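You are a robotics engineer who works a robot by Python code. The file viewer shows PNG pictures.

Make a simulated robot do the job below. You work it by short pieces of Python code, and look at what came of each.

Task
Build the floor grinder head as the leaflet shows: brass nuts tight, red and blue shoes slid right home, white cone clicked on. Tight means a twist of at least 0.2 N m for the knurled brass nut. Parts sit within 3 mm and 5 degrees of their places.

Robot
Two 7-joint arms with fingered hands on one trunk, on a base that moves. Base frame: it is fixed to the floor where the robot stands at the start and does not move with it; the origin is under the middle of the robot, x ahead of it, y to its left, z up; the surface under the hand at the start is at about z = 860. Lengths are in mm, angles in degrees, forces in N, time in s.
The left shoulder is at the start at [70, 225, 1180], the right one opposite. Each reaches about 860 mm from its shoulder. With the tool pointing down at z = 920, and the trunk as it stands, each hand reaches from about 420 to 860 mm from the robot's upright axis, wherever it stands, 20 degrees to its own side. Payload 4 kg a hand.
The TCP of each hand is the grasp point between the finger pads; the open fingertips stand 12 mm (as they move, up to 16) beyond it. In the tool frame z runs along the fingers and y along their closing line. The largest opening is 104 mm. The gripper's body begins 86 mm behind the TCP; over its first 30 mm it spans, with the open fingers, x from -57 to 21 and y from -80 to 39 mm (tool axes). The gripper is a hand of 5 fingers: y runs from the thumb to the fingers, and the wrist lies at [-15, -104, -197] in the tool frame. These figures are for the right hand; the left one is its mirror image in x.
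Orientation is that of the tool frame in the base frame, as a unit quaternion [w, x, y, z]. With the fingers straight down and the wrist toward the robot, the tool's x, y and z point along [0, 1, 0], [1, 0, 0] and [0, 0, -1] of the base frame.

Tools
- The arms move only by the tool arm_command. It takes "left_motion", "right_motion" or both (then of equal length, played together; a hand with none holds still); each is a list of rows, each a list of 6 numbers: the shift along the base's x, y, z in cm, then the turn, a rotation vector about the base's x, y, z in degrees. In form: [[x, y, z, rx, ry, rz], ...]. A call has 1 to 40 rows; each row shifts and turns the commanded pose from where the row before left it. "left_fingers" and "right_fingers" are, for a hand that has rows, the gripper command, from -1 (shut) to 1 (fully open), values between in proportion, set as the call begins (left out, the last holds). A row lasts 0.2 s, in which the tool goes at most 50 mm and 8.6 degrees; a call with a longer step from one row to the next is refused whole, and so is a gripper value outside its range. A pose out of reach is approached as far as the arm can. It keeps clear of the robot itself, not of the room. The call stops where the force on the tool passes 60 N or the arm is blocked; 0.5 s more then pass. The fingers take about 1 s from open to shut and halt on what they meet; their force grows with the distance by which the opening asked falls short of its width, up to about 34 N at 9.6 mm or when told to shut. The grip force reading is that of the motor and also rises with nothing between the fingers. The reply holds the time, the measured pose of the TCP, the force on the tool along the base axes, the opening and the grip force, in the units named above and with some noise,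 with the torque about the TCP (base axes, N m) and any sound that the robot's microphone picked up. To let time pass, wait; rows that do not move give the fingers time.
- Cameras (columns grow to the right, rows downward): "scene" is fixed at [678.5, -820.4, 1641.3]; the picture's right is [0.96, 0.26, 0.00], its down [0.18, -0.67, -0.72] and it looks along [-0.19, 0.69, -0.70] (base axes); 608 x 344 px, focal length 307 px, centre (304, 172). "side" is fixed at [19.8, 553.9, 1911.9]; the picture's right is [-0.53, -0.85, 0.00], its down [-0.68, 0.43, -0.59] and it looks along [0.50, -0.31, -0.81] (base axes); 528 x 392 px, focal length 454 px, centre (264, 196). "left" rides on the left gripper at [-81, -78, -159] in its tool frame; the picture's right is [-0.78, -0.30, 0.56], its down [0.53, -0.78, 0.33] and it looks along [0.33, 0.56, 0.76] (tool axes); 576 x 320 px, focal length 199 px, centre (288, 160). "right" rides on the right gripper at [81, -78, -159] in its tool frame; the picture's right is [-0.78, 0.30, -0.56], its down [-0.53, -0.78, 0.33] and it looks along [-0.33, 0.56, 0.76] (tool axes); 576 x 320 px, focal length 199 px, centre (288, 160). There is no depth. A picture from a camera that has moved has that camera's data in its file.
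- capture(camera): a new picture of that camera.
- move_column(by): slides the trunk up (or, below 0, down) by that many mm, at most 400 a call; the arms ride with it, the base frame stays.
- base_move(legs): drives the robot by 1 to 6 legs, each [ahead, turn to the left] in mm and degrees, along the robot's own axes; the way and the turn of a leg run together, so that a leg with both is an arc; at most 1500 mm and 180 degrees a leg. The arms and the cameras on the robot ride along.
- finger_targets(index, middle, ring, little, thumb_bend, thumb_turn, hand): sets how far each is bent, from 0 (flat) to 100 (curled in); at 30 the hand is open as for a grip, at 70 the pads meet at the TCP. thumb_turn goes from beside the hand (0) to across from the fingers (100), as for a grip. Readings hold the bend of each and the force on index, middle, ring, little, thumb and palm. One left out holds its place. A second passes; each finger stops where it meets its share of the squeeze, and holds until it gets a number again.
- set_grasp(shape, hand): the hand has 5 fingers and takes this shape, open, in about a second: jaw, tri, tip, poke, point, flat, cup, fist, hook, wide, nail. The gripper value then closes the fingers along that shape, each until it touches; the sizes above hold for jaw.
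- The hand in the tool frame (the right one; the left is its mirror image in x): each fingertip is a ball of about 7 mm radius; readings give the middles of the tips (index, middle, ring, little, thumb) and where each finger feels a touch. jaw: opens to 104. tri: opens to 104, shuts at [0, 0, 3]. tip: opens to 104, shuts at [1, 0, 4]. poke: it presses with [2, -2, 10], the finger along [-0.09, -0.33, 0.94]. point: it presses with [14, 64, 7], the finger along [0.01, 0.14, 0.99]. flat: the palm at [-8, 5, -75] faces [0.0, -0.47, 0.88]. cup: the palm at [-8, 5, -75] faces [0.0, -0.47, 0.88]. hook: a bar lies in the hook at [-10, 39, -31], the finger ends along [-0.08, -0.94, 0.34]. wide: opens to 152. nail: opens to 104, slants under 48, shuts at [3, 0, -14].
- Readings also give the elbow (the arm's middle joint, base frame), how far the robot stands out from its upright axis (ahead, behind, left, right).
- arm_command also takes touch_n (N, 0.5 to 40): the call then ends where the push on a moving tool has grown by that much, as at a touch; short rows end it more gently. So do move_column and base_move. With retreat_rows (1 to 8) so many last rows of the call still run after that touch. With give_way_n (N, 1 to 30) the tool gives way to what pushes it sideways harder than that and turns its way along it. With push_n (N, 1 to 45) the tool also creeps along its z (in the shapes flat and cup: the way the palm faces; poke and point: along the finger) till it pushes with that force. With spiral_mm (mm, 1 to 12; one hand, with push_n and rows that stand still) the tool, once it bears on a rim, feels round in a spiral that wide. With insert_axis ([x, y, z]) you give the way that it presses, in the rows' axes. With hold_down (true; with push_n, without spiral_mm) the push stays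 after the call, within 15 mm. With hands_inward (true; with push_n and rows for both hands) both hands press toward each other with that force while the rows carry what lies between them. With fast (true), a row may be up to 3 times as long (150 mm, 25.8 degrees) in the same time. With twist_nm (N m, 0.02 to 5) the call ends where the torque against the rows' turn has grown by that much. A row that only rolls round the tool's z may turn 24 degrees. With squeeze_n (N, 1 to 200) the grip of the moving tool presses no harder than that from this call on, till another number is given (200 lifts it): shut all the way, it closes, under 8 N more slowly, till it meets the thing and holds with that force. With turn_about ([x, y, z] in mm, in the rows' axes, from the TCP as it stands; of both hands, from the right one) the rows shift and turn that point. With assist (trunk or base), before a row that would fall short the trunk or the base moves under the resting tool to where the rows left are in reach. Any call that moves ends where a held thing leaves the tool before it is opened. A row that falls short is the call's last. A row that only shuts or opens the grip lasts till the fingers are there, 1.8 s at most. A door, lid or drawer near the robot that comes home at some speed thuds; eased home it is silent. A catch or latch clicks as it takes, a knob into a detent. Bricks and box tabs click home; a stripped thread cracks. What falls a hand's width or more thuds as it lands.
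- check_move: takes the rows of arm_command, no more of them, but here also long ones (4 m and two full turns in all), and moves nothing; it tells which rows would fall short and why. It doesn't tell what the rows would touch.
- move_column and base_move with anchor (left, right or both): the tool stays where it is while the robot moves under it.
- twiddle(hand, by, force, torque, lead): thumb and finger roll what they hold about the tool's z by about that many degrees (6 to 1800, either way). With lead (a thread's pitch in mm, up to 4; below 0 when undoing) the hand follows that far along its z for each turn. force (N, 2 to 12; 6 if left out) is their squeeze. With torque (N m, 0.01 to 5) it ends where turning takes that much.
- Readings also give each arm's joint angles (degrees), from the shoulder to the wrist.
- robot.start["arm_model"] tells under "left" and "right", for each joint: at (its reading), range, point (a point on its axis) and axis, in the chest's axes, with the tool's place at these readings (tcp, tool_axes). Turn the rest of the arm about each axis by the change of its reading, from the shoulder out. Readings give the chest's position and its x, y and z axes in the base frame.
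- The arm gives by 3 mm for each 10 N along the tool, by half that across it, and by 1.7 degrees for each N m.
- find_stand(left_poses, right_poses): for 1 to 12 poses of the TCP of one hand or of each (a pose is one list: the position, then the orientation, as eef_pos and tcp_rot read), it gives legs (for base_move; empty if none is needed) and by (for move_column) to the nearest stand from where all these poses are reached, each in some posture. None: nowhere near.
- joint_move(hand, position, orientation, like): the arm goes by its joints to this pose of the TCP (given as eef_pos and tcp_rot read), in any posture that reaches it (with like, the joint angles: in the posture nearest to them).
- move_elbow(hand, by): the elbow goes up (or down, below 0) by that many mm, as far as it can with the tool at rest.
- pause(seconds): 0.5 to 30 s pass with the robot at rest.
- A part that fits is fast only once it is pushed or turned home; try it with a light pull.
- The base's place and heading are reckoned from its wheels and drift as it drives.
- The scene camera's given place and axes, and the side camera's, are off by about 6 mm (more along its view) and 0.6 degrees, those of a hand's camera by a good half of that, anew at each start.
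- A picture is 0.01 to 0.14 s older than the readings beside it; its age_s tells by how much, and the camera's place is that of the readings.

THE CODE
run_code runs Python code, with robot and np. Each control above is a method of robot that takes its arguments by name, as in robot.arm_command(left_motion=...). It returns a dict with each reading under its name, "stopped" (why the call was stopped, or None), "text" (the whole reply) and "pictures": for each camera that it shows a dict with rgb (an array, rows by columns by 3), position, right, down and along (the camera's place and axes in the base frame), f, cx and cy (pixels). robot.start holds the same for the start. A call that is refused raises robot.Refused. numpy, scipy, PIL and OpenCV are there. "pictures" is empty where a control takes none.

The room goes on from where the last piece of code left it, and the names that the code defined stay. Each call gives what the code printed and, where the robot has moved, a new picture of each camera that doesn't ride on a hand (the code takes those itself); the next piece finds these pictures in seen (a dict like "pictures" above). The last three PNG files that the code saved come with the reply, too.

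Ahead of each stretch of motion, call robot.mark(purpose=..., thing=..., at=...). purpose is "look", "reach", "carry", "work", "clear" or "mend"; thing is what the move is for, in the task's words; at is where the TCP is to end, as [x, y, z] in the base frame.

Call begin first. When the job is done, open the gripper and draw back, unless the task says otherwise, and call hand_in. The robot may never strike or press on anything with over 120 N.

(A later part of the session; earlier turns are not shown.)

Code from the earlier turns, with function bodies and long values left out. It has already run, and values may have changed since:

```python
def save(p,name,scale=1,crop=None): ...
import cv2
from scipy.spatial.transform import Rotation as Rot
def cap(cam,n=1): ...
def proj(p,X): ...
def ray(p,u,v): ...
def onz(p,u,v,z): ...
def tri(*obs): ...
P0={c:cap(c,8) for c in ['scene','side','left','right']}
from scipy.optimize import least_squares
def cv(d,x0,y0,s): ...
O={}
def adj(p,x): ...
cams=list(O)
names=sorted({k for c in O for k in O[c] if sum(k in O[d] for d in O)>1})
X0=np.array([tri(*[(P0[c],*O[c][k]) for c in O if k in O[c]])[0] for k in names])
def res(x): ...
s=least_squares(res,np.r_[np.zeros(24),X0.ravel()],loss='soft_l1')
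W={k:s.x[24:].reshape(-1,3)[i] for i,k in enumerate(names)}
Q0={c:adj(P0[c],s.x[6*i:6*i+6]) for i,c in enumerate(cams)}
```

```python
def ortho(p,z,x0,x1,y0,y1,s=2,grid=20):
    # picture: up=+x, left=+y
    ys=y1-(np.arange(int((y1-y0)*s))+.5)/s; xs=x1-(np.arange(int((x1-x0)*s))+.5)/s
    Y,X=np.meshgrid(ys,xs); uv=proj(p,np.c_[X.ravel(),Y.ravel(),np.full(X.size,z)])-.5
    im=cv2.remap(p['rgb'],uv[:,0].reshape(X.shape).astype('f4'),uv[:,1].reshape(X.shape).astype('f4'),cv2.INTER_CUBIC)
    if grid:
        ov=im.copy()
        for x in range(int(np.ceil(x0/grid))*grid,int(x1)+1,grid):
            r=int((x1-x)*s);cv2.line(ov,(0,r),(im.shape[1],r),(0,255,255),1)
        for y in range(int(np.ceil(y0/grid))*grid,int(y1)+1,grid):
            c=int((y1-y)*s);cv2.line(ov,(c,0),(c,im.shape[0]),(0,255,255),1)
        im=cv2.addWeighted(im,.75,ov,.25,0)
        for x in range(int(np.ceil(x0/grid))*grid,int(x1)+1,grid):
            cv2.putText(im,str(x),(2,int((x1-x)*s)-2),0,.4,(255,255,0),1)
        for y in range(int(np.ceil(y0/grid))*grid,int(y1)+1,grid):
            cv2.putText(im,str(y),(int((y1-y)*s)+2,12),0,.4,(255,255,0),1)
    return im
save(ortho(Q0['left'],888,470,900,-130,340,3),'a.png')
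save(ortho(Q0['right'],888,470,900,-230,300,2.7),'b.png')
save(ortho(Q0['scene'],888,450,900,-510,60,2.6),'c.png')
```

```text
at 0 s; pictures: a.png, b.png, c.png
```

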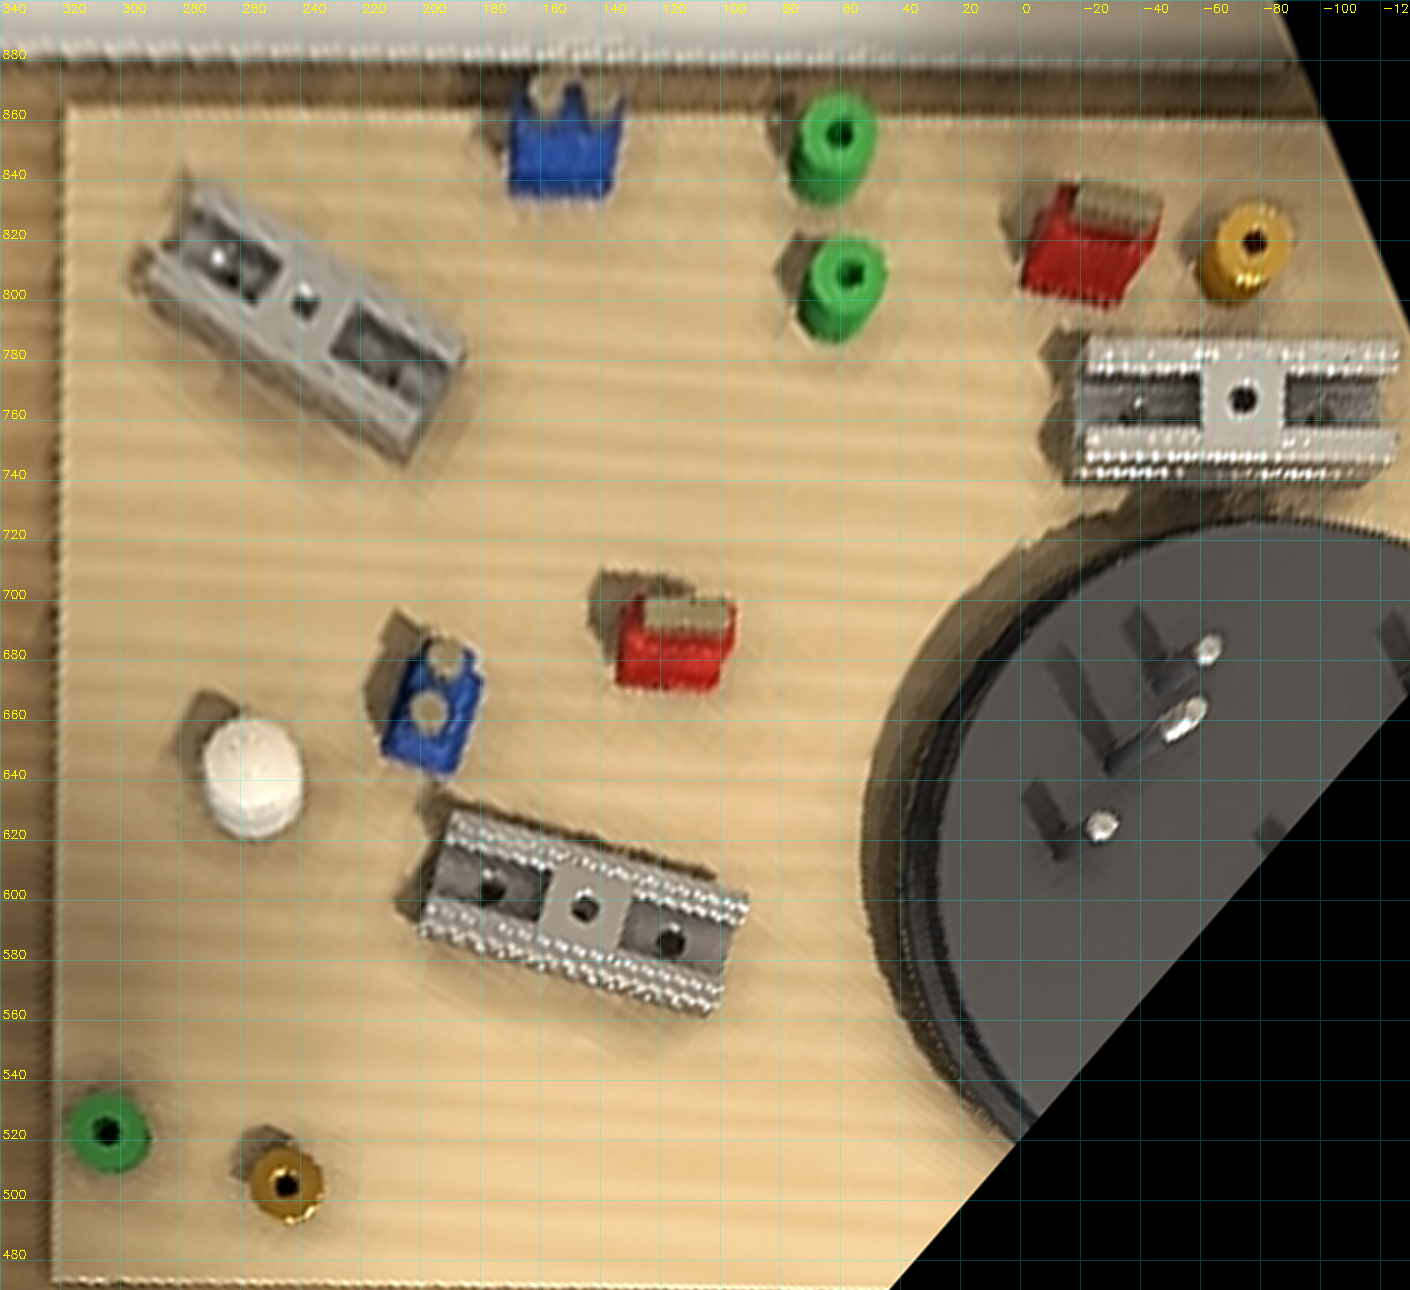

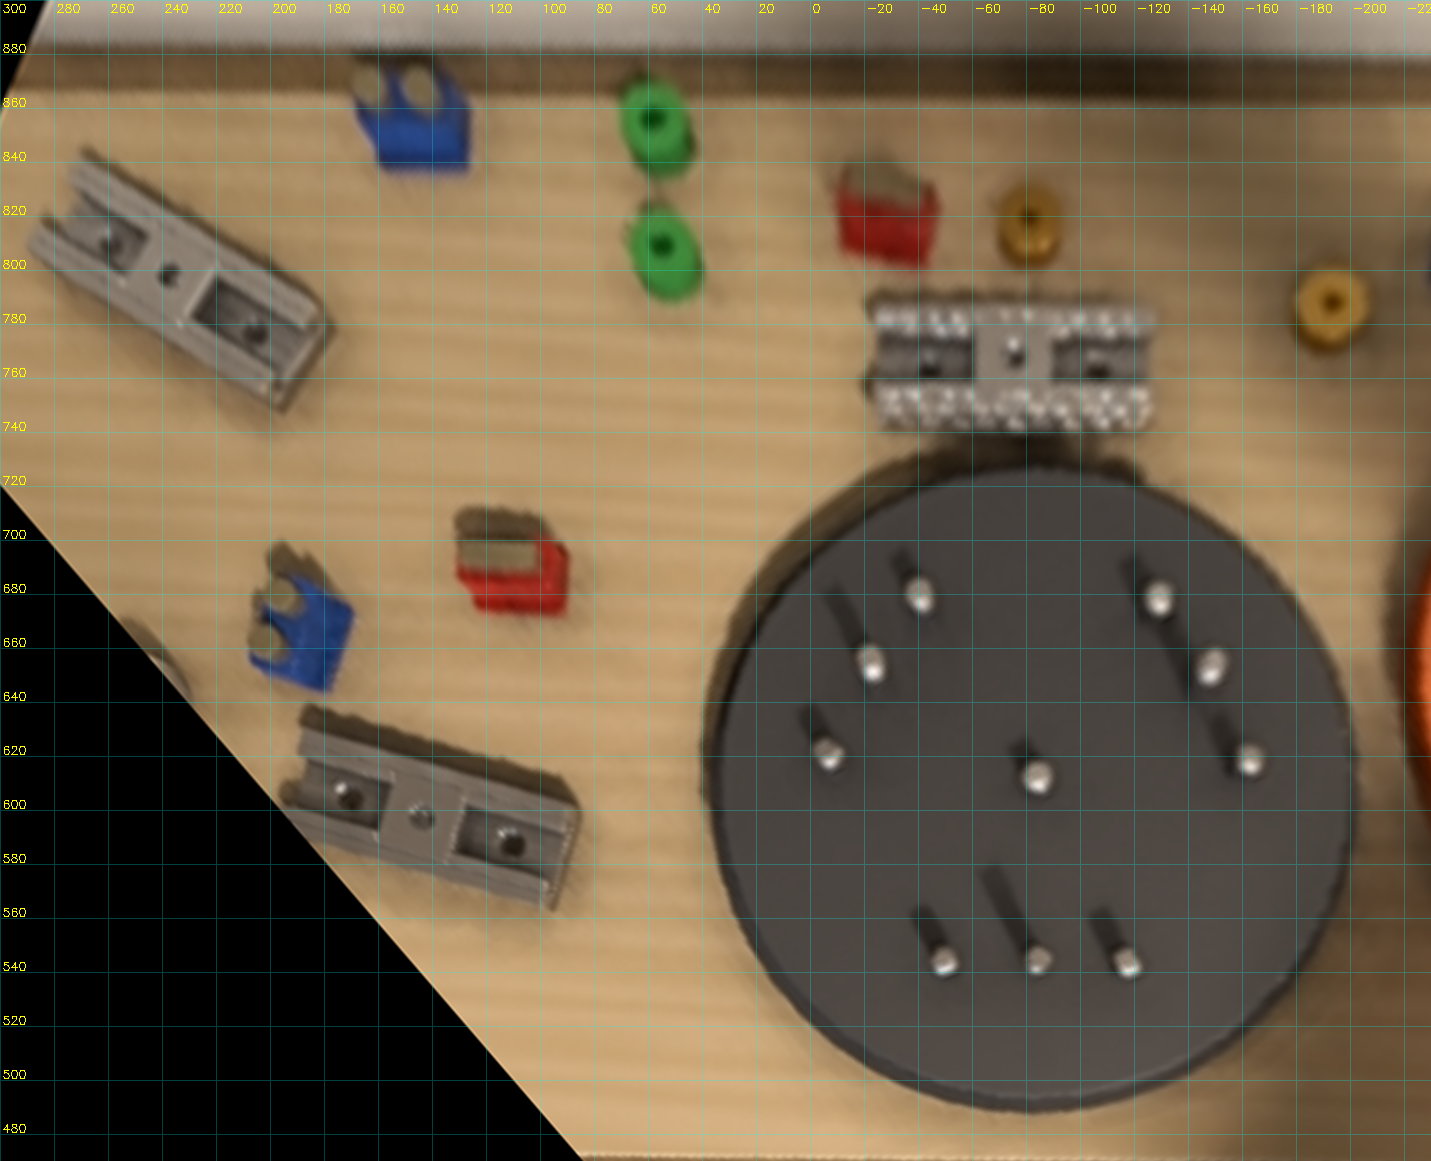

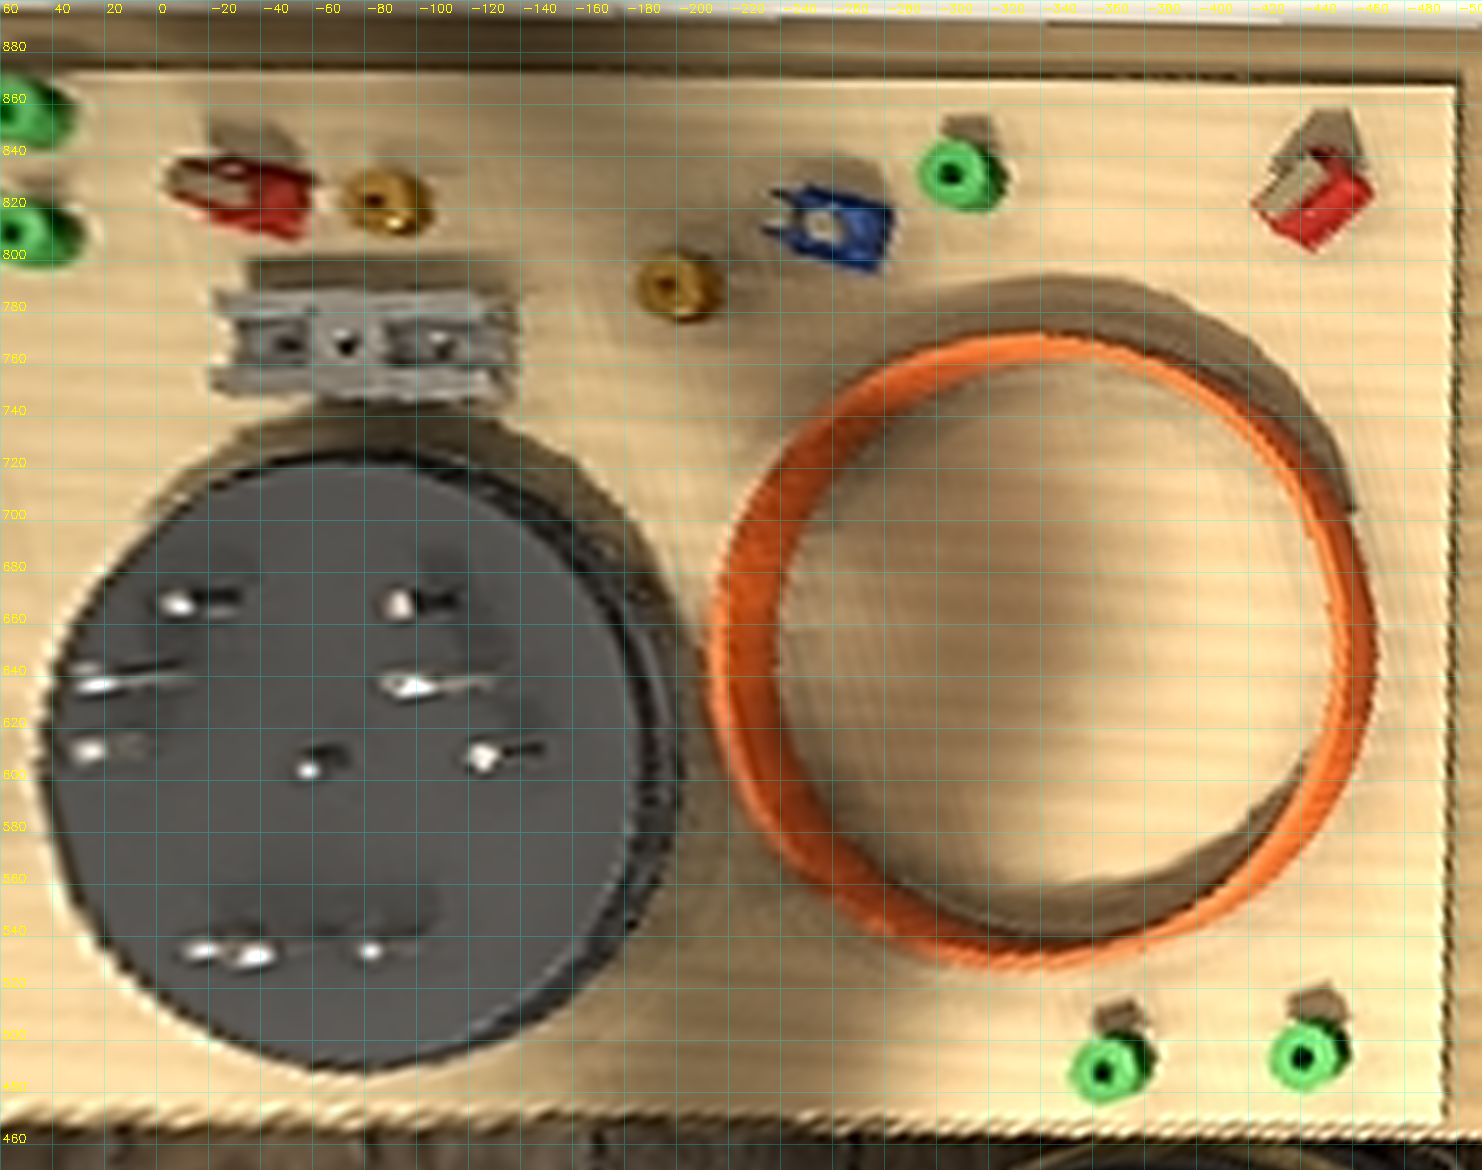

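```python
S=lambda u,v:(Q0['side'],u/5,110+v/5)
C=lambda u,v:(Q0['scene'],350+u/9,15+v/9)
TR=tri(S(645,86),C(733,420));BR=tri(S(944,540),C(287,945));BL=tri(S(333,1140),C(80,540))
print(TR,BR,BL)
TR,BR,BL=TR[0],BR[0],BL[0];TL=TR+BL-BR
def leaf(p,w=1400,h=1000):
    uv=(proj(p,[TL,TR,BR,BL])-.5).astype('f4')
    H=cv2.getPerspectiveTransform(uv,np.float32([[0,0],[w,0],[w,h],[0,h]]))
    return cv2.warpPerspective(p['rgb'],H,(w,h),flags=cv2.INTER_LANCZOS4)
save(leaf(Q0['side']),'a.png')
R0=np.array([[0,1,0],[1,0,0],[0,0,-1.]]).T
def Ry(psi): return Rot.from_euler('z',psi,degrees=True).as_matrix()@R0
def quat(R):
    q=Rot.from_matrix(R).as_quat();return [float(q[3]),float(q[0]),float(q[1]),float(q[2])]
def Rq(q): return Rot.from_quat([q[1],q[2],q[3],q[0]]).as_matrix()
AM=robot.start['arm_model']
def fk(h,q,full=False):
    m=AM[h];R=np.eye(3);t=np.zeros(3);pts=[]
    for i in range(7):
        a=np.array(m['axis'][i]);p=np.array(m['point'][i])
        pts.append(R@p+t)
        Ri=Rot.from_rotvec(a/np.linalg.norm(a)*np.radians(q[i]-m['at'][i])).as_matrix()
        t=t+R@(p-Ri@p);R=R@Ri
    T=R@np.array(m['tcp'])+t;A=R@np.array(m['tool_axes']).T
    return (T,A,pts) if full else (T,A)
def ik(h,X,R,chest,q0=None):
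    m=AM[h];lo,hi=np.array(m['range']).T
    q0=np.array(m['at']) if q0 is None else np.array(q0)
    def f(q):
        T,A=fk(h,q);return np.r_[T+chest-X,200*Rot.from_matrix(A@R.T).as_rotvec(),.01*(q-q0)]
    s=least_squares(f,np.clip(q0,lo+2.1,hi-2.1),bounds=(lo+2,hi-2))
    return s.x,np.linalg.norm(s.fun[:6])
def pose(x,y,z,psi): return [x,y,z]+quat(Ry(psi))
Lp=[pose(636,256,885,0),pose(607,-83,915,0),pose(858,59,882,0),pose(850,148,885,0),pose(799,238,882,-55),pose(638,-139,925,-60),pose(541,-82,925,0),pose(522,304,882,0),pose(505,244,882,0),pose(662,195,885,-100)]
Rp=[pose(833,-304,882,0),pose(488,-364,882,0),pose(493,-440,882,0),pose(826,-445,885,50),pose(640,-26,925,60),pose(541,-82,925,0),pose(823,-81,882,0),pose(812,-262,885,0)]
print(robot.find_stand(left_poses=Lp,right_poses=Rp)['text'])
for dx in [60,100,130]:
  print('dx',dx)
  for h,PP in [('left',Lp),('right',Rp)]:
    for p in PP:
        q,e=ik(h,np.array(p[:3]),Rq(p[3:]),np.array([dx,0,1180]))
        print(h,p[:3],np.round(q),round(e,1))
```

```text
(array([ 845.79823725,  416.12470318, 1127.83605273]), [array([-0.5, -0.7]), array([-0.4,  0.3])]) (array([706.21028146, 363.48683169, 869.83319954]), [array([-0.5, -0.5]), array([-0.4,  0.2])]) (array([551.28464445, 748.61350774, 876.95254702]), [array([-0.1, -0.1]), array([-0.1,  0.1])])
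legs: None
by: None
dx 60
left [636, 256, 885] [ 36.  43. -34. 106.  34. -80.  36.] 0.0
left [607, -83, 915] [ 55.  -0. -62.  91.  16. -99.  63.] 0.0
left [858, 59, 882] [ 78. -11. -43.   7.  27. -47.  22.] 6.3
left [850, 148, 885] [ 70.   5. -45.  32.  31. -58.  20.] 0.0
left [799, 238, 882] [ 73.  13. -24.  18.  61. -72. -66.] 0.0
left [638, -139, 925] [ 59.  -3. -52.  72.  48. -74.  -5.] 0.0
left [541, -82, 925] [  53.    0.  -64.  104.   15. -109.   69.] 0.0
left [522, 304, 882] [  8.  55. -12. 128.  37. -79.  37.] 0.0
left [505, 244, 882] [ 18.  54. -29. 133.  31. -84.  50.] 0.0
left [662, 195, 885] [  55.   22.  -29.   59.   75. -101.  -80.] 0.0
right [833, -304, 882] [  73.   27.  -69.   40. -118.   51. -166.] 0.0
right [488, -364, 882] [  69.   90.  -91.  129. -135.   48. -123.] 0.0
right [493, -440, 882] [  72.   96.  -93.  119. -122.   39. -142.] 0.0
right [826, -445, 885] [ 101.   42. -145.   65. -100.    1. -170.] 128.7
right [640, -26, 925] [ 101.   28. -116.   93.  -90.   32. -170.] 15.1
right [541, -82, 925] [  69.   36.  -79.  124. -142.   93.  -98.] 0.0
right [823, -81, 882] [  76.    8.  -77.   42. -131.   57. -139.] 0.0
right [812, -262, 885] [  73.   30.  -72.   54. -123.   54. -153.] 0.0
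dx 100
left [636, 256, 885] [ 30.  47. -32. 115.  34. -82.  40.] 0.0
left [607, -83, 915] [  53.    0.  -64.   98.   15. -105.   67.] 0.0
left [858, 59, 882] [ 67.   1. -49.  42.  25. -64.  33.] 0.0
left [850, 148, 885] [ 62.  13. -45.  55.  29. -67.  28.] 0.0
left [799, 238, 882] [ 59.  22. -28.  49.  64. -77. -51.] 0.0
left [638, -139, 925] [ 57.  -0. -55.  82.  47. -77.   2.] 0.0
left [541, -82, 925] [  56.    2.  -71.  110.   20. -113.   78.] 0.0
left [522, 304, 882] [ 22.  80. -41. 135.  38. -63.  61.] 0.0
left [505, 244, 882] [ 11.  59. -27. 141.  29. -84.  55.] 0.0
left [662, 195, 885] [  48.   27.  -28.   73.   78. -102.  -74.] 0.0
right [833, -304, 882] [  71.   37.  -71.   59. -122.   54. -155.] 0.0
right [488, -364, 882] [  71.   97.  -96.  135. -139.   46. -121.] 0.0
right [493, -440, 882] [  74.  103.  -98.  125. -124.   37. -142.] 0.0
right [826, -445, 885] [ 104.   47. -145.   72. -103.    3. -170.] 118.1
right [640, -26, 925] [ 101.   31. -115.   99.  -90.   33. -170.] 2.0
right [541, -82, 925] [  68.   36.  -80.  131. -143.   98.  -94.] 0.0
right [823, -81, 882] [  74.   16.  -78.   61. -135.   63. -129.] 0.0
right [812, -262, 885] [  70.   38.  -73.   69. -126.   57. -144.] 0.0
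dx 130
left [636, 256, 885] [ 26.  50. -30. 121.  34. -82.  43.] 0.0
left [607, -83, 915] [  51.    1.  -65.  104.   14. -109.   69.] 0.0
left [858, 59, 882] [ 62.   6. -50.  56.  24. -71.  38.] 0.0
left [850, 148, 885] [ 58.  17. -45.  66.  28. -72.  32.] 0.0
left [799, 238, 882] [ 53.  27. -28.  61.  66. -79. -45.] 0.0
left [638, -139, 925] [ 55.   1. -56.  89.  45. -79.   7.] 0.0
left [541, -82, 925] [  64.    3.  -80.  114.   29. -113.   91.] 0.0
left [522, 304, 882] [-10.  39.   8. 140.  32. -88.  24.] 0.0
left [505, 244, 882] [ 23.  70. -44. 142.  33. -76.  65.] 15.9
left [662, 195, 885] [  44.   30.  -26.   82.   80. -101.  -69.] 0.0
right [833, -304, 882] [  69.   43.  -72.   70. -124.   55. -148.] 0.0
right [488, -364, 882] [  73.  102. -100.  139. -142.   45. -121.] 0.0
right [493, -440, 882] [  76.  108. -101.  129. -125.   36. -143.] 0.0
right [826, -445, 885] [ 107.   51. -145.   78. -105.    5. -170.] 111.2
right [640, -26, 925] [  75.   36.  -81.  106. -108.   57. -170.] 0.0
right [541, -82, 925] [  67.   36.  -81.  136. -144.  102.  -90.] 0.0
right [823, -81, 882] [  72.   20.  -79.   71. -137.   67. -124.] 0.0
right [812, -262, 885] [  69.   43.  -74.   79. -128.   59. -139.] 0.0
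at 0 s; pictures: scene, side, a.png
```

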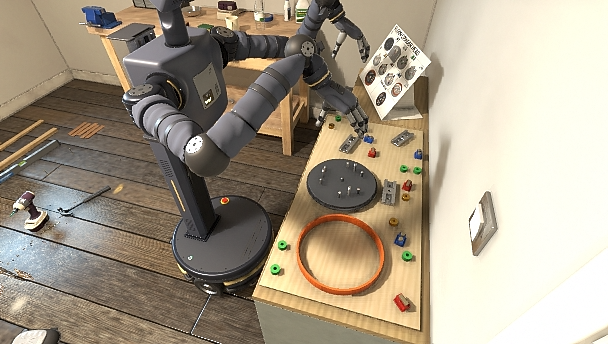

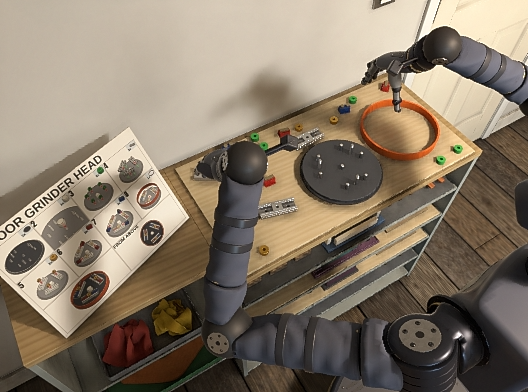

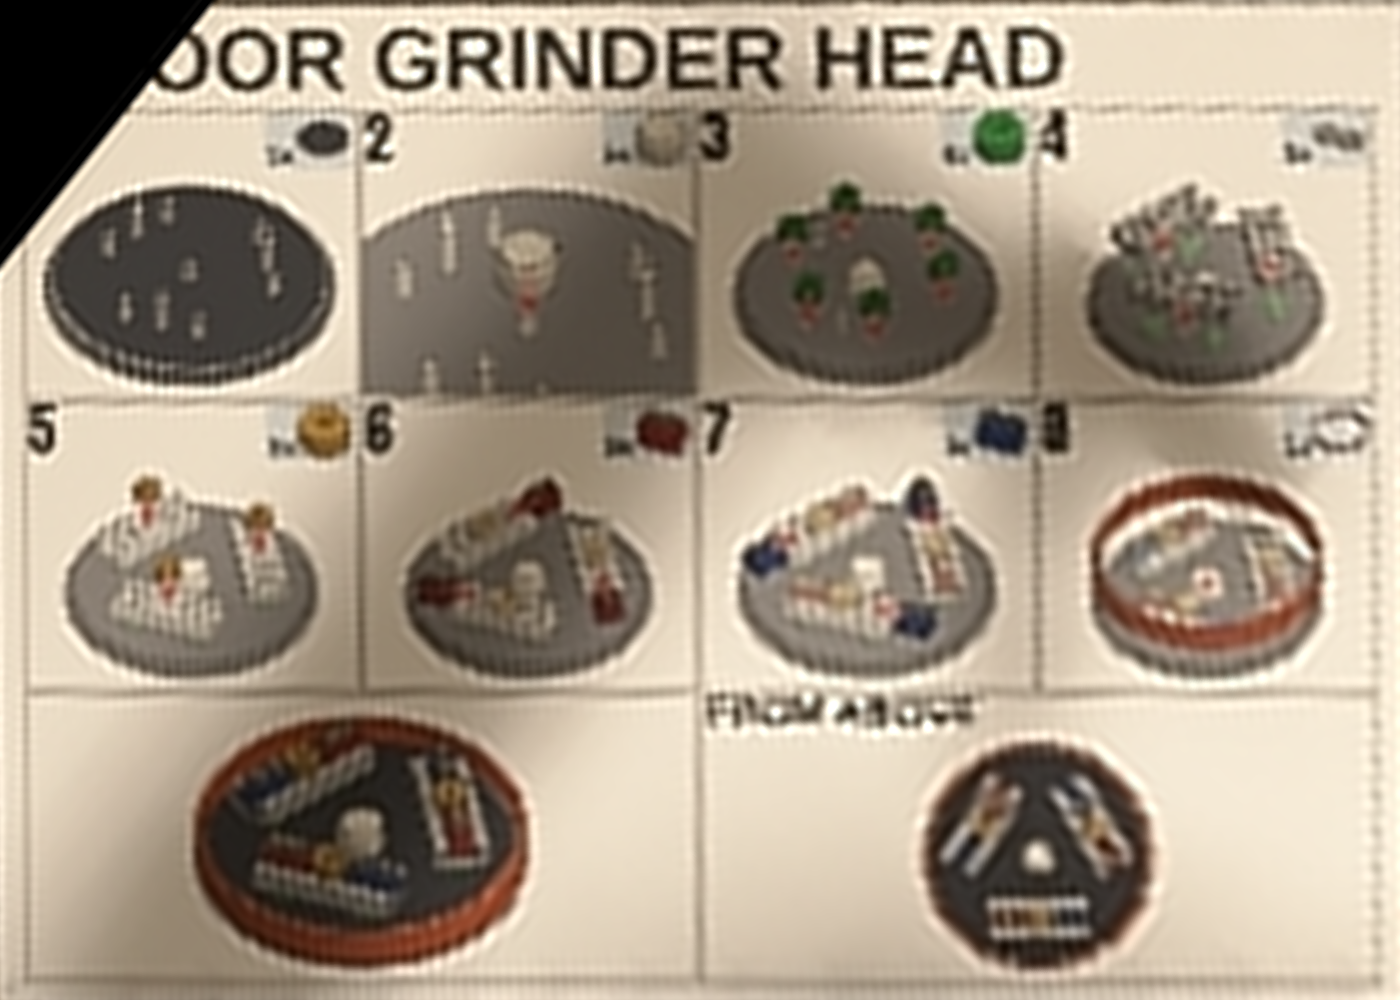

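```python
save(P0['scene'],'a.png',10,(450,180,520,270))
save(P0['right'],'b.png',10,(395,95,485,155))
save(P0['side'],'c.png',10,(360,0,410,30))
qR=[50,20,-45,90,40,-80,20]
for dx in [100,120]:
  print(dx)
  for p in Rp+[pose(826,-445,885,41),pose(638,-139,925,-60),pose(768,-75,882,0),pose(812,-262,885,-12)]:
    best=[]
    for q0 in ([50,20,-45,90,40,-80,20],[50,20,-45,90,-40,80,20]):
        q,e=ik('right',np.array(p[:3]),Rq(p[3:]),np.array([dx,0,1180]),q0);best.append((np.round(q).tolist(),round(e,1)))
    print(p[:3],best)
```

```text
100
[833, -304, 882] [([57.0, 29.0, -38.0, 59.0, 39.0, -65.0, 14.0], np.float64(0.0)), ([57.0, 28.0, -36.0, 59.0, 38.0, -66.0, 13.0], np.float64(0.0))]
[488, -364, 882] [([-12.0, 30.0, 25.0, 135.0, 38.0, -91.0, 5.0], np.float64(0.0)), ([32.0, 98.0, -60.0, 135.0, 38.0, -43.0, 64.0], np.float64(0.0))]
[493, -440, 882] [([-9.0, 30.0, 36.0, 125.0, 45.0, -91.0, -8.0], np.float64(0.0)), ([21.0, 107.0, -54.0, 125.0, 48.0, -25.0, 55.0], np.float64(0.0))]
[826, -445, 885] [([77.0, 28.0, -18.0, 7.0, 61.0, -71.0, -82.0], np.float64(28.0)), ([79.0, 30.0, -71.0, 7.0, -68.0, 68.0, 98.0], np.float64(28.0))]
[640, -26, 925] [([50.0, 22.0, -45.0, 99.0, 58.0, -80.0, -7.0], np.float64(0.0)), ([71.0, 33.0, -74.0, 99.0, 73.0, -60.0, 3.0], np.float64(0.0))]
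[541, -82, 925] [([37.0, 23.0, -48.0, 131.0, 16.0, -113.0, 57.0], np.float64(0.0)), ([37.0, 23.0, -48.0, 131.0, 16.0, -113.0, 57.0], np.float64(0.0))]
[823, -81, 882] [([60.0, 9.0, -47.0, 61.0, 23.0, -72.0, 36.0], np.float64(0.0)), ([52.0, -1.0, -25.0, 61.0, 5.0, -75.0, 23.0], np.float64(0.0))]
[812, -262, 885] [([54.0, 28.0, -39.0, 69.0, 35.0, -70.0, 22.0], np.float64(0.0)), ([55.0, 30.0, -41.0, 69.0, 37.0, -69.0, 23.0], np.float64(0.0))]
[826, -445, 885] [([76.0, 28.0, -16.0, 7.0, 57.0, -68.0, -74.0], np.float64(17.3)), ([79.0, 30.0, -73.0, 7.0, -67.0, 65.0, 106.0], np.float64(17.2))]
[638, -139, 925] [([82.0, 26.0, -90.0, 100.0, 55.0, -113.0, 130.0], np.float64(0.0)), ([93.0, 24.0, -104.0, 100.0, -115.0, 104.0, -45.0], np.float64(0.0))]
[768, -75, 882] [([53.0, 13.0, -47.0, 78.0, 20.0, -81.0, 41.0], np.float64(0.0)), ([44.0, 1.0, -26.0, 78.0, 4.0, -84.0, 26.0], np.float64(0.0))]
[812, -262, 885] [([54.0, 27.0, -39.0, 70.0, 27.0, -74.0, 35.0], np.float64(0.0)), ([85.0, 37.0, -99.0, 70.0, -122.0, 54.0, -120.0], np.float64(0.0))]
120
[833, -304, 882] [([54.0, 32.0, -37.0, 67.0, 38.0, -67.0, 17.0], np.float64(0.0)), ([55.0, 33.0, -41.0, 67.0, 41.0, -66.0, 19.0], np.float64(0.0))]
[488, -364, 882] [([-14.0, 26.0, 29.0, 138.0, 38.0, -93.0, 3.0], np.float64(0.0)), ([31.0, 102.0, -62.0, 138.0, 34.0, -41.0, 69.0], np.float64(0.0))]
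[493, -440, 882] [([-11.0, 27.0, 40.0, 127.0, 45.0, -93.0, -10.0], np.float64(0.0)), ([20.0, 111.0, -57.0, 127.0, 41.0, -22.0, 63.0], np.float64(0.0))]
[826, -445, 885] [([77.0, 29.0, -21.0, 7.0, 64.0, -74.0, -83.0], np.float64(16.1)), ([79.0, 31.0, -72.0, 7.0, -67.0, 71.0, 97.0], np.float64(16.1))]
[640, -26, 925] [([49.0, 24.0, -46.0, 104.0, 58.0, -81.0, -4.0], np.float64(0.0)), ([72.0, 35.0, -78.0, 104.0, 72.0, -58.0, 7.0], np.float64(0.0))]
[541, -82, 925] [([42.0, 27.0, -55.0, 135.0, 21.0, -113.0, 66.0], np.float64(0.0)), ([42.0, 27.0, -55.0, 135.0, 21.0, -113.0, 66.0], np.float64(0.0))]
[823, -81, 882] [([57.0, 11.0, -47.0, 68.0, 22.0, -75.0, 38.0], np.float64(0.0)), ([49.0, 0.0, -26.0, 68.0, 6.0, -79.0, 24.0], np.float64(0.0))]
[812, -262, 885] [([51.0, 31.0, -38.0, 76.0, 35.0, -72.0, 24.0], np.float64(0.0)), ([55.0, 34.0, -46.0, 76.0, 39.0, -69.0, 28.0], np.float64(0.0))]
[826, -445, 885] [([76.0, 29.0, -21.0, 7.0, 63.0, -71.0, -75.0], np.float64(5.3)), ([79.0, 31.0, -72.0, 7.0, -67.0, 68.0, 105.0], np.float64(5.3))]
[638, -139, 925] [([84.0, 27.0, -93.0, 105.0, 58.0, -113.0, 134.0], np.float64(0.0)), ([92.0, 26.0, -103.0, 105.0, -115.0, 106.0, -42.0], np.float64(0.0))]
[768, -75, 882] [([50.0, 14.0, -47.0, 84.0, 20.0, -83.0, 43.0], np.float64(0.0)), ([41.0, 2.0, -26.0, 84.0, 3.0, -87.0, 26.0], np.float64(0.0))]
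[812, -262, 885] [([51.0, 29.0, -38.0, 77.0, 26.0, -77.0, 37.0], np.float64(0.0)), ([84.0, 40.0, -98.0, 77.0, -125.0, 56.0, -117.0], np.float64(0.0))]
at 0 s; pictures: a.png, b.png, c.png
```

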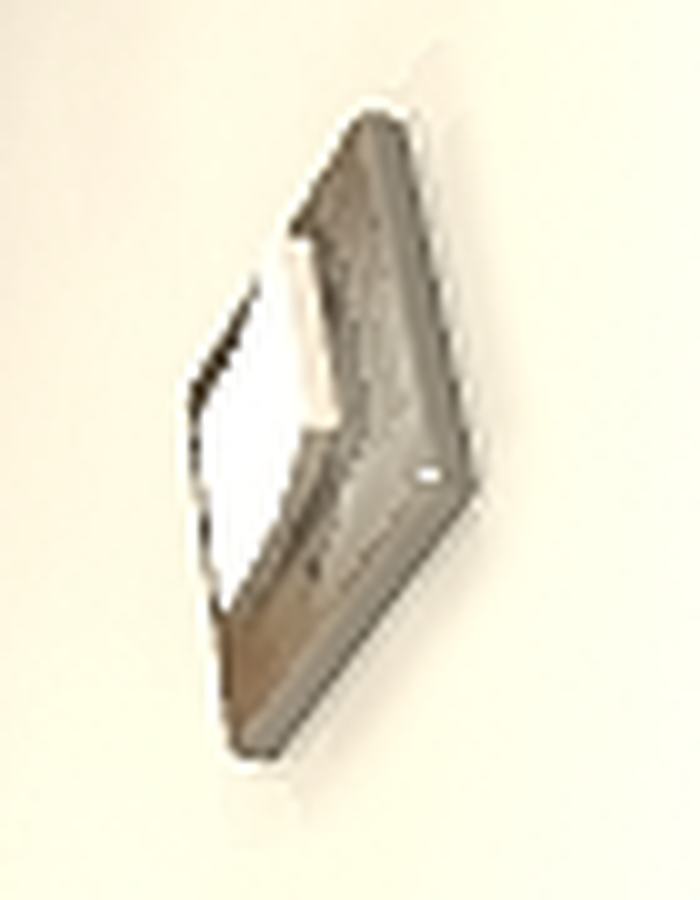

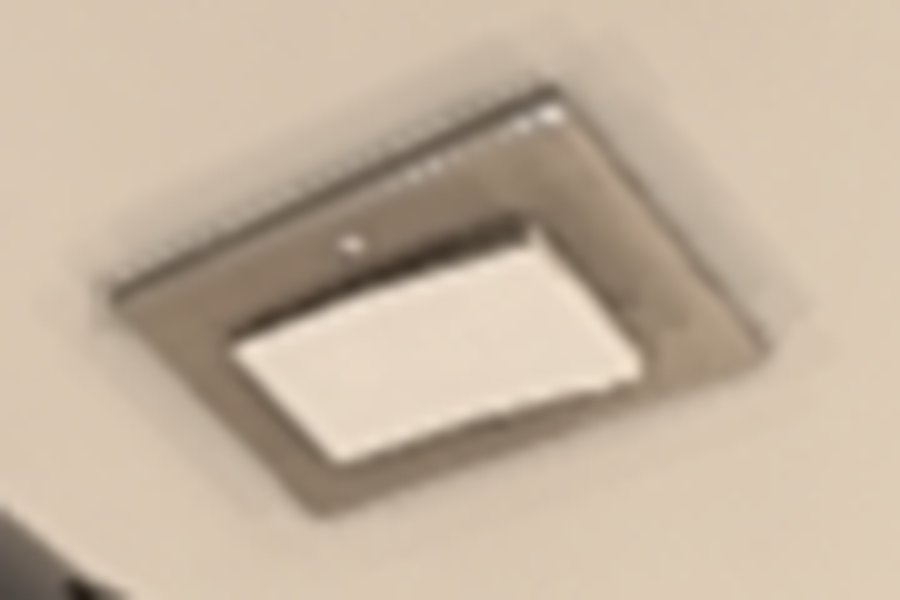

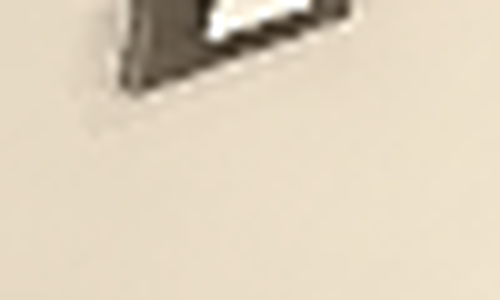

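```python
C=lambda u,v:(Q0['scene'],450+u/10,180+v/10)
Rr=lambda u,v:(Q0['right'],395+u/10,95+v/10)
print(tri(C(400,115),Rr(108,293)))
print(tri(C(480,485),Rr(552,85)))
print(tri(C(235,758),Rr(770,355)))
print(tri(C(190,385),Rr(320,520),(Q0['side'],360+13.7,9.5)))
```

```text
(array([ 899.10244304, -347.67688349, 1181.91060306]), [array([-14.1,   9.9]), array([  7.5, -14.4])])
(array([ 929.24541583, -414.76439941, 1214.06886709]), [array([ 8.6, -7.3]), array([-4.4,  8.8])])
(array([ 887.85390943, -480.22526376, 1218.28354351]), [array([13.9, -9.7]), array([-5.3, 12.2])])
(array([ 875.02250756, -391.3782504 , 1166.90969082]), [array([-6.7,  2.2]), array([ -8.8, -13.6]), array([ 9.2, -3.2])])
at 0 s; pictures: none, as the robot has not moved
```

```python
print(tri(C(400,115),Rr(552,85)))
print(tri(C(480,485),Rr(765,340)))
print(tri(C(235,758),Rr(320,520)))
print(tri(C(190,385),Rr(112,303),(Q0['side'],360+13.7,9.5)))
```

```text
(array([ 899.36120537, -373.07839802, 1236.43218476]), [array([-0.4,  0.4]), array([ 0.3, -0.5])])
(array([ 898.8235952 , -456.7809261 , 1237.31589604]), [array([-0.4,  0.3]), array([ 0.2, -0.4])])
(array([ 892.42391519, -456.87203749, 1153.05644913]), [array([-0.3,  0.1]), array([ 0.1, -0.2])])
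(array([ 892.11967253, -372.17245039, 1154.36826849]), [array([-0.7,  0.3]), array([0.6, 0.1]), array([-0.6, -0.1])])
at 0 s; pictures: none, as the robot has not moved
```

```python
from scipy.spatial.transform import Slerp
from scipy.ndimage import gaussian_filter1d
ST={'last':robot.start}
CMD={}
def sync(r,h): CMD[h]=[np.array(r[h+'_eef_pos'],float),Rq(r[h+'_tcp_rot'])]
def yaw(R): return np.degrees(np.arctan2(R[1,1],R[0,1]))
def show(r,h,full=False):
    R=Rq(r[h+'_tcp_rot'])
    print('t',r['t'],h,'pos',r[h+'_eef_pos'],'yaw %.1f'%yaw(R),'zax',np.round(R[:2,2],3),'F',r[h+'_force'],'T',r[h+'_torque'],'w',r[h+'_gripper_width'],'gf',r[h+'_finger_force'],'| stop:',r['stopped'])
    ex=[l for l in r['text'].split('\n') if l.split(':')[0] not in robot.start and l.strip()]
    if ex: print('   ',ex)
    if full: print('    tips',r[h+'_fingertips'],'ff',r[h+'_finger forces'],'bend',r[h+'_bend'],'\n    q',r[h+'_joint angles'],'elbow',r[h+'_elbow'])
def path(h,wps,v=40,w=7.5,blend=12,n=None):
    # smooth rows from the commanded pose through the waypoints [(xyz, yaw or matrix or None)]
    Ps=[CMD[h][0]];Rs=[CMD[h][1]]
    for X,R in wps:
        Ps.append(np.array(X,float));Rs.append(Rs[-1] if R is None else (Ry(R) if np.isscalar(R) else R))
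    Ps=np.array(Ps);RR=Rot.from_matrix(np.array(Rs))
    d=[max(np.linalg.norm(Ps[i+1]-Ps[i])/v,np.degrees((RR[i+1]*RR[i].inv()).magnitude())/w,1e-3) for i in range(len(Ps)-1)]
    T=np.r_[0,np.cumsum(d)];N=600;tt=np.linspace(0,T[-1],N)
    P=np.stack([np.interp(tt,T,Ps[:,k]) for k in range(3)],1)
    if len(Ps)>2 and blend:
        sg=min(blend/v/T[-1]*N,N/6);m=int(4*sg)+1
        E=np.r_[2*P[0]-P[m:0:-1],P,2*P[-1]-P[-2:-m-2:-1]];P=gaussian_filter1d(E,sg,axis=0)[m:-m]
    if n is None: n=max(1,int(np.ceil(T[-1]+ (1.2 if T[-1]>1.5 else 0))))
    wgt=np.minimum(1,np.minimum((np.arange(n)+1)/2.2,(n-np.arange(n))/2.6)) if n>2 else np.ones(n)
    while T[-1]*wgt.max()/wgt.sum()>1.08:
        n+=1;wgt=np.minimum(1,np.minimum((np.arange(n)+1)/2.2,(n-np.arange(n))/2.6))
    s=np.clip(np.r_[0,np.cumsum(wgt)]/wgt.sum()*T[-1],0,T[-1])
    Pp=np.stack([np.interp(s,tt,P[:,k]) for k in range(3)],1);Pp[0]=Ps[0];Pp[-1]=Ps[-1];Rp=Slerp(T,RR)(s)
    rows=[list(map(float,np.r_[(Pp[i+1]-Pp[i])/10,np.degrees((Rp[i+1]*Rp[i].inv()).as_rotvec())])) for i in range(n)]
    return rows,[Ps[-1],Rs[-1]]
def go(h,wps,f=None,v=40,w=7.5,blend=12,n=None,full=False,**kw):
    rows,end=path(h,wps,v,w,blend,n)
    a={h+'_motion':rows}
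    if f is not None: a[h+'_fingers']=f
    r=robot.arm_command(**a,**kw);ST['last']=r
    if r['stopped'] or 'push_n' in kw or 'give_way_n' in kw: sync(r,h)
    else: CMD[h]=end
    show(r,h,full);return r
def op(mm): return float(np.clip(mm/104*2-1,-1,1))
robot.mark(purpose='reach',thing='white cone',at=[636,256,885])
r=robot.base_move(legs=[[120,0]]);print(r['text'])
r=robot.set_grasp(shape='tri',hand='left');show(r,'left',True)
sync(r,'left');sync(r,'right')
P1={c:cap(c,6) for c in ['left','right']}
save(P1['left'],'a.png',2.5);save(P1['right'],'b.png',2.5)
```

```text
t: 1.6
left_eef_pos: [661.4, 313.9, 1148.1]
left_tcp_rot: [0.0, 0.707, 0.707, 0.001]
left_force: [-0.1, 0.2, 0.6]
left_torque: [0.03, 0.01, 0.0]
left_gripper_width: 103.7
left_finger_force: 0.1
left_shape: jaw
left_bend: [30.0, 30.0, 30.0, 30.0, 30.0, 97.0]
left_finger forces: [0.0, 0.0, 0.0, 0.0, 0.1, 0.0]
left_fingertips: [[-6.2, 58.1, 3.2], [11.4, 58.6, 3.8], [27.5, 59.4, 0.1], [43.3, 56.4, -18.4], [0.3, -58.6, 2.3]]
left_joint angles: [66.8, 46.0, -22.8, 106.2, 56.0, -112.1, 29.8]
left_elbow: [411.5, 459.3, 1105.6]
right_eef_pos: [711.7, -142.8, 1159.0]
right_tcp_rot: [-0.001, 0.707, 0.707, -0.001]
right_force: [-1.0, 0.1, 0.1]
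right_torque: [-0.01, -0.02, -0.02]
right_gripper_width: 103.9
right_finger_force: 0.1
right_shape: jaw
right_bend: [30.0, 30.0, 30.0, 30.0, 30.0, 97.0]
right_finger forces: [0.0, 0.1, 0.0, 0.1, 0.0, 0.1]
right_fingertips: [[6.0, 58.0, 2.3], [-12.1, 59.8, 3.4], [-27.6, 58.9, 0.2], [-42.3, 57.6, -18.4], [0.0, -59.3, 2.9]]
right_joint angles: [94.7, 34.5, -64.8, 95.8, -115.6, 97.5, -126.3]
right_elbow: [466.0, -396.2, 1210.5]
trunk travel left (down, up): [-675.0, 265.0]
robot x, y, heading: [115.6, 4.2, 0.0]
stands out: [671.0, 270.0, 538.0, 474.0]
chest position: [119.0, 1.5, 1180.2]
chest axes: [[1.0, 0.0011, -0.0018], [-0.0011, 1.0, -0.0001], [0.0018, 0.0001, 1.0]]
t 2.5 left pos [657.7, 313.1, 1149.3] yaw -0.0 zax [0.001 0.001] F [0.1, -0.4, -0.2] T [-0.02, 0.0, -0.03] w 102.2 gf 0.0 | stop: None
    tips [[-8.3, 58.0, 2.7], [8.1, 58.4, 4.2], [24.8, -7.3, -53.0], [37.3, -9.2, -55.7], [0.3, -58.6, 2.3]] ff [0.0, 0.0, 0.0, 0.0, 0.0, 0.0] bend [31.0, 30.0, 93.0, 92.0, 30.0, 97.0] 
    q [66.8, 46.0, -22.8, 106.3, 56.0, -112.1, 29.8] elbow [411.2, 457.8, 1105.4]
at 3 s; pictures: scene, side, a.png, b.png
```

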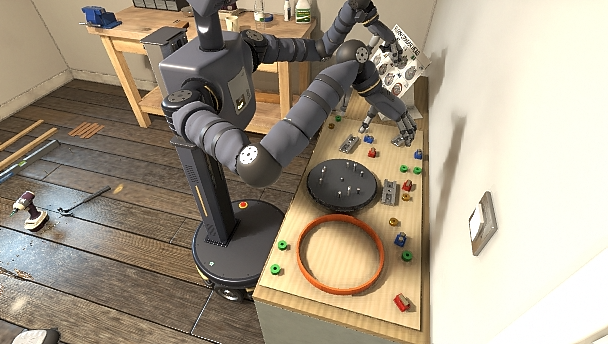

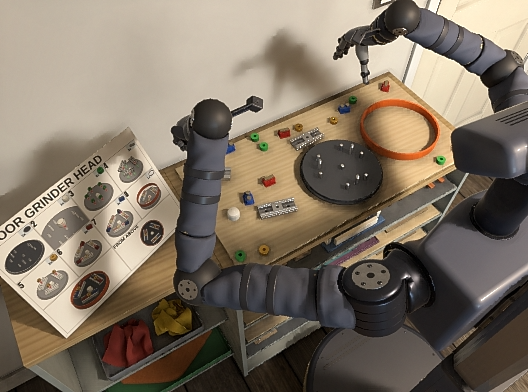

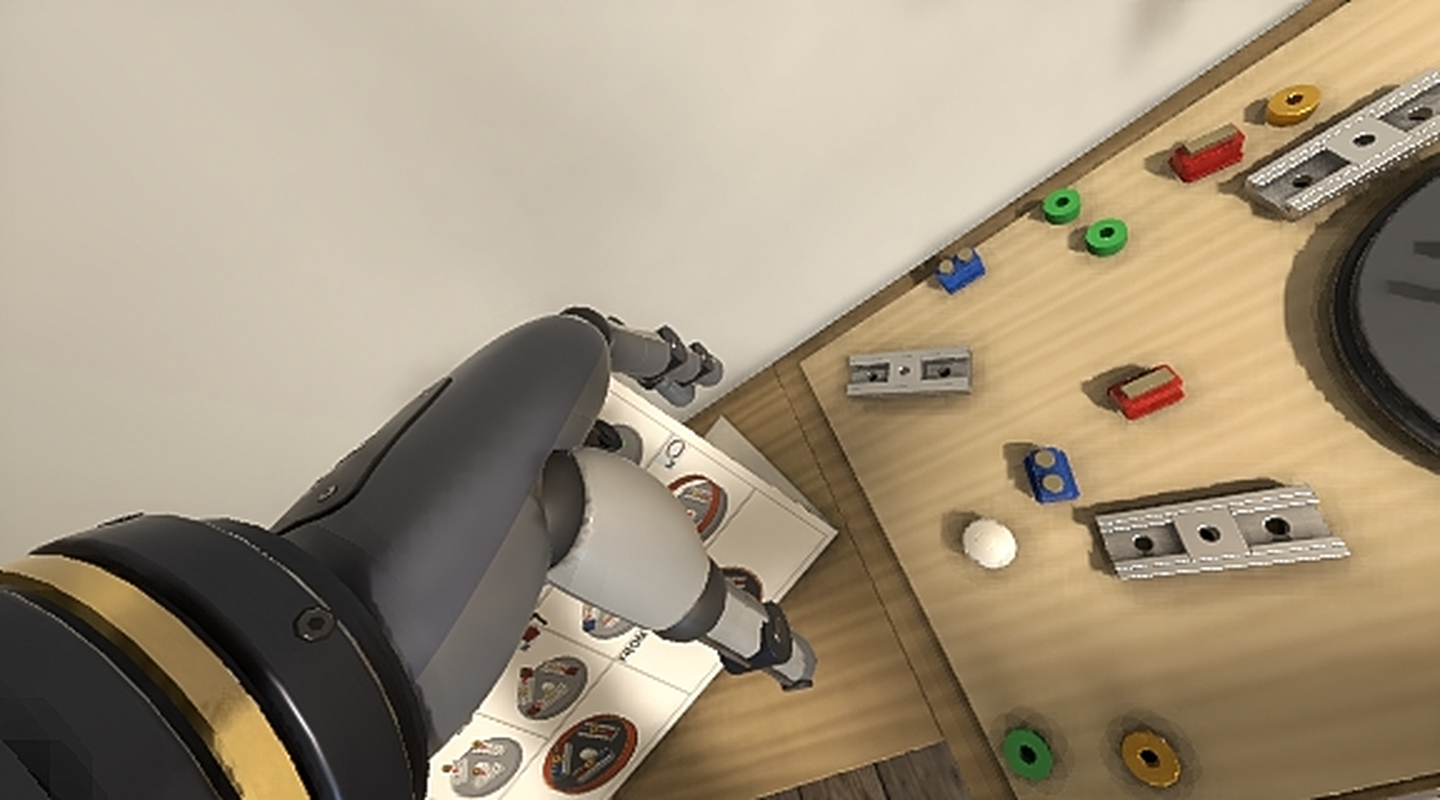

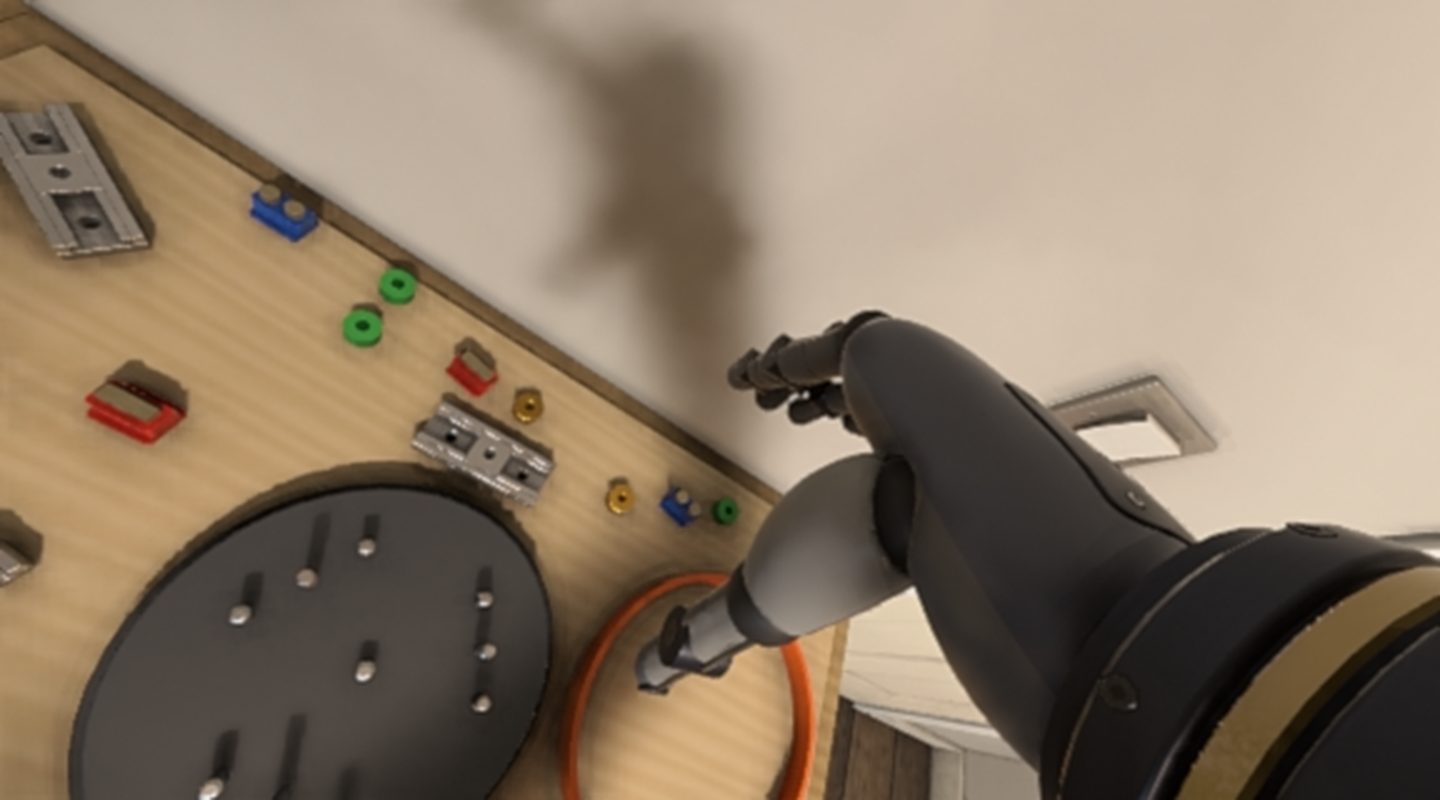

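```python
def camR(p): return np.array([p['right'],p['down'],p['along']]).T
# nominal mounts from the start readings
MT={}
for h,pos,ax in [('left',[-81,-78,-159],None),('right',[81,-78,-159],None)]:
    Rt=np.array(AM[h]['tool_axes']).T
    MT[h]=(np.array(pos,float),Rt.T@camR(P0[h]))
    print(h,np.round(MT[h][1].T,4))
pp=[robot.capture(camera='left') for i in range(6)]
print(pp[0].keys())
print([q['pictures']['left']['position'] for q in pp],[q['pictures']['left']['along'] for q in pp])
go('left',[((636,256,955),-25)],f=op(58),full=True)
P2=cap('left',6);save(P2,'a.png',2.5)
print(P2['position'])
```

```text
left [[-0.777  -0.296   0.5556]
 [ 0.5338 -0.7775  0.3325]
 [ 0.3336  0.555   0.7621]]
right [[-0.7759  0.2974 -0.5562]
 [-0.5359 -0.7761  0.3325]
 [-0.3328  0.556   0.7616]]
dict_keys(['stopped', 'text', 'taken', 'pictures'])
[array([ 580.7,  230.7, 1309. ]), array([ 580.7,  230.7, 1309. ]), array([ 580.7,  230.7, 1309. ]), array([ 580.7,  230.7, 1309. ]), array([ 580.7,  230.7, 1309. ]), array([ 580.7,  230.7, 1309. ])] [array([ 0.5546,  0.3359, -0.7613]), array([ 0.5546,  0.3359, -0.7613]), array([ 0.5546,  0.3359, -0.7613]), array([ 0.5546,  0.3359, -0.7613]), array([ 0.5546,  0.3359, -0.7613]), array([ 0.5546,  0.3359, -0.7613])]
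t 4.5 left pos [635.6, 256.7, 954.6] yaw -25.1 zax [-0.001 -0.003] F [-1.3, -0.6, 0.6] T [-0.01, -0.04, -0.02] w 57.1 gf 0.1 | stop: None
    ["left joints allow a turn about the tool's z of: [190.0, -140.0]"]
    tips [[-8.3, 34.6, 3.6], [9.6, 35.9, 3.8], [24.9, -7.0, -54.3], [35.7, -7.6, -62.4], [-0.2, -37.3, 2.7]] ff [0.0, 0.0, 0.0, 0.0, 0.0, 0.1] bend [48.0, 48.0, 95.0, 96.0, 48.0, 100.0] 
    q [37.3, 55.0, -28.8, 116.0, 60.1, -77.5, 15.5] elbow [317.7, 489.7, 1034.0]
[ 531.7  216.6 1114.2]
at 4 s; pictures: scene, side, a.png
```

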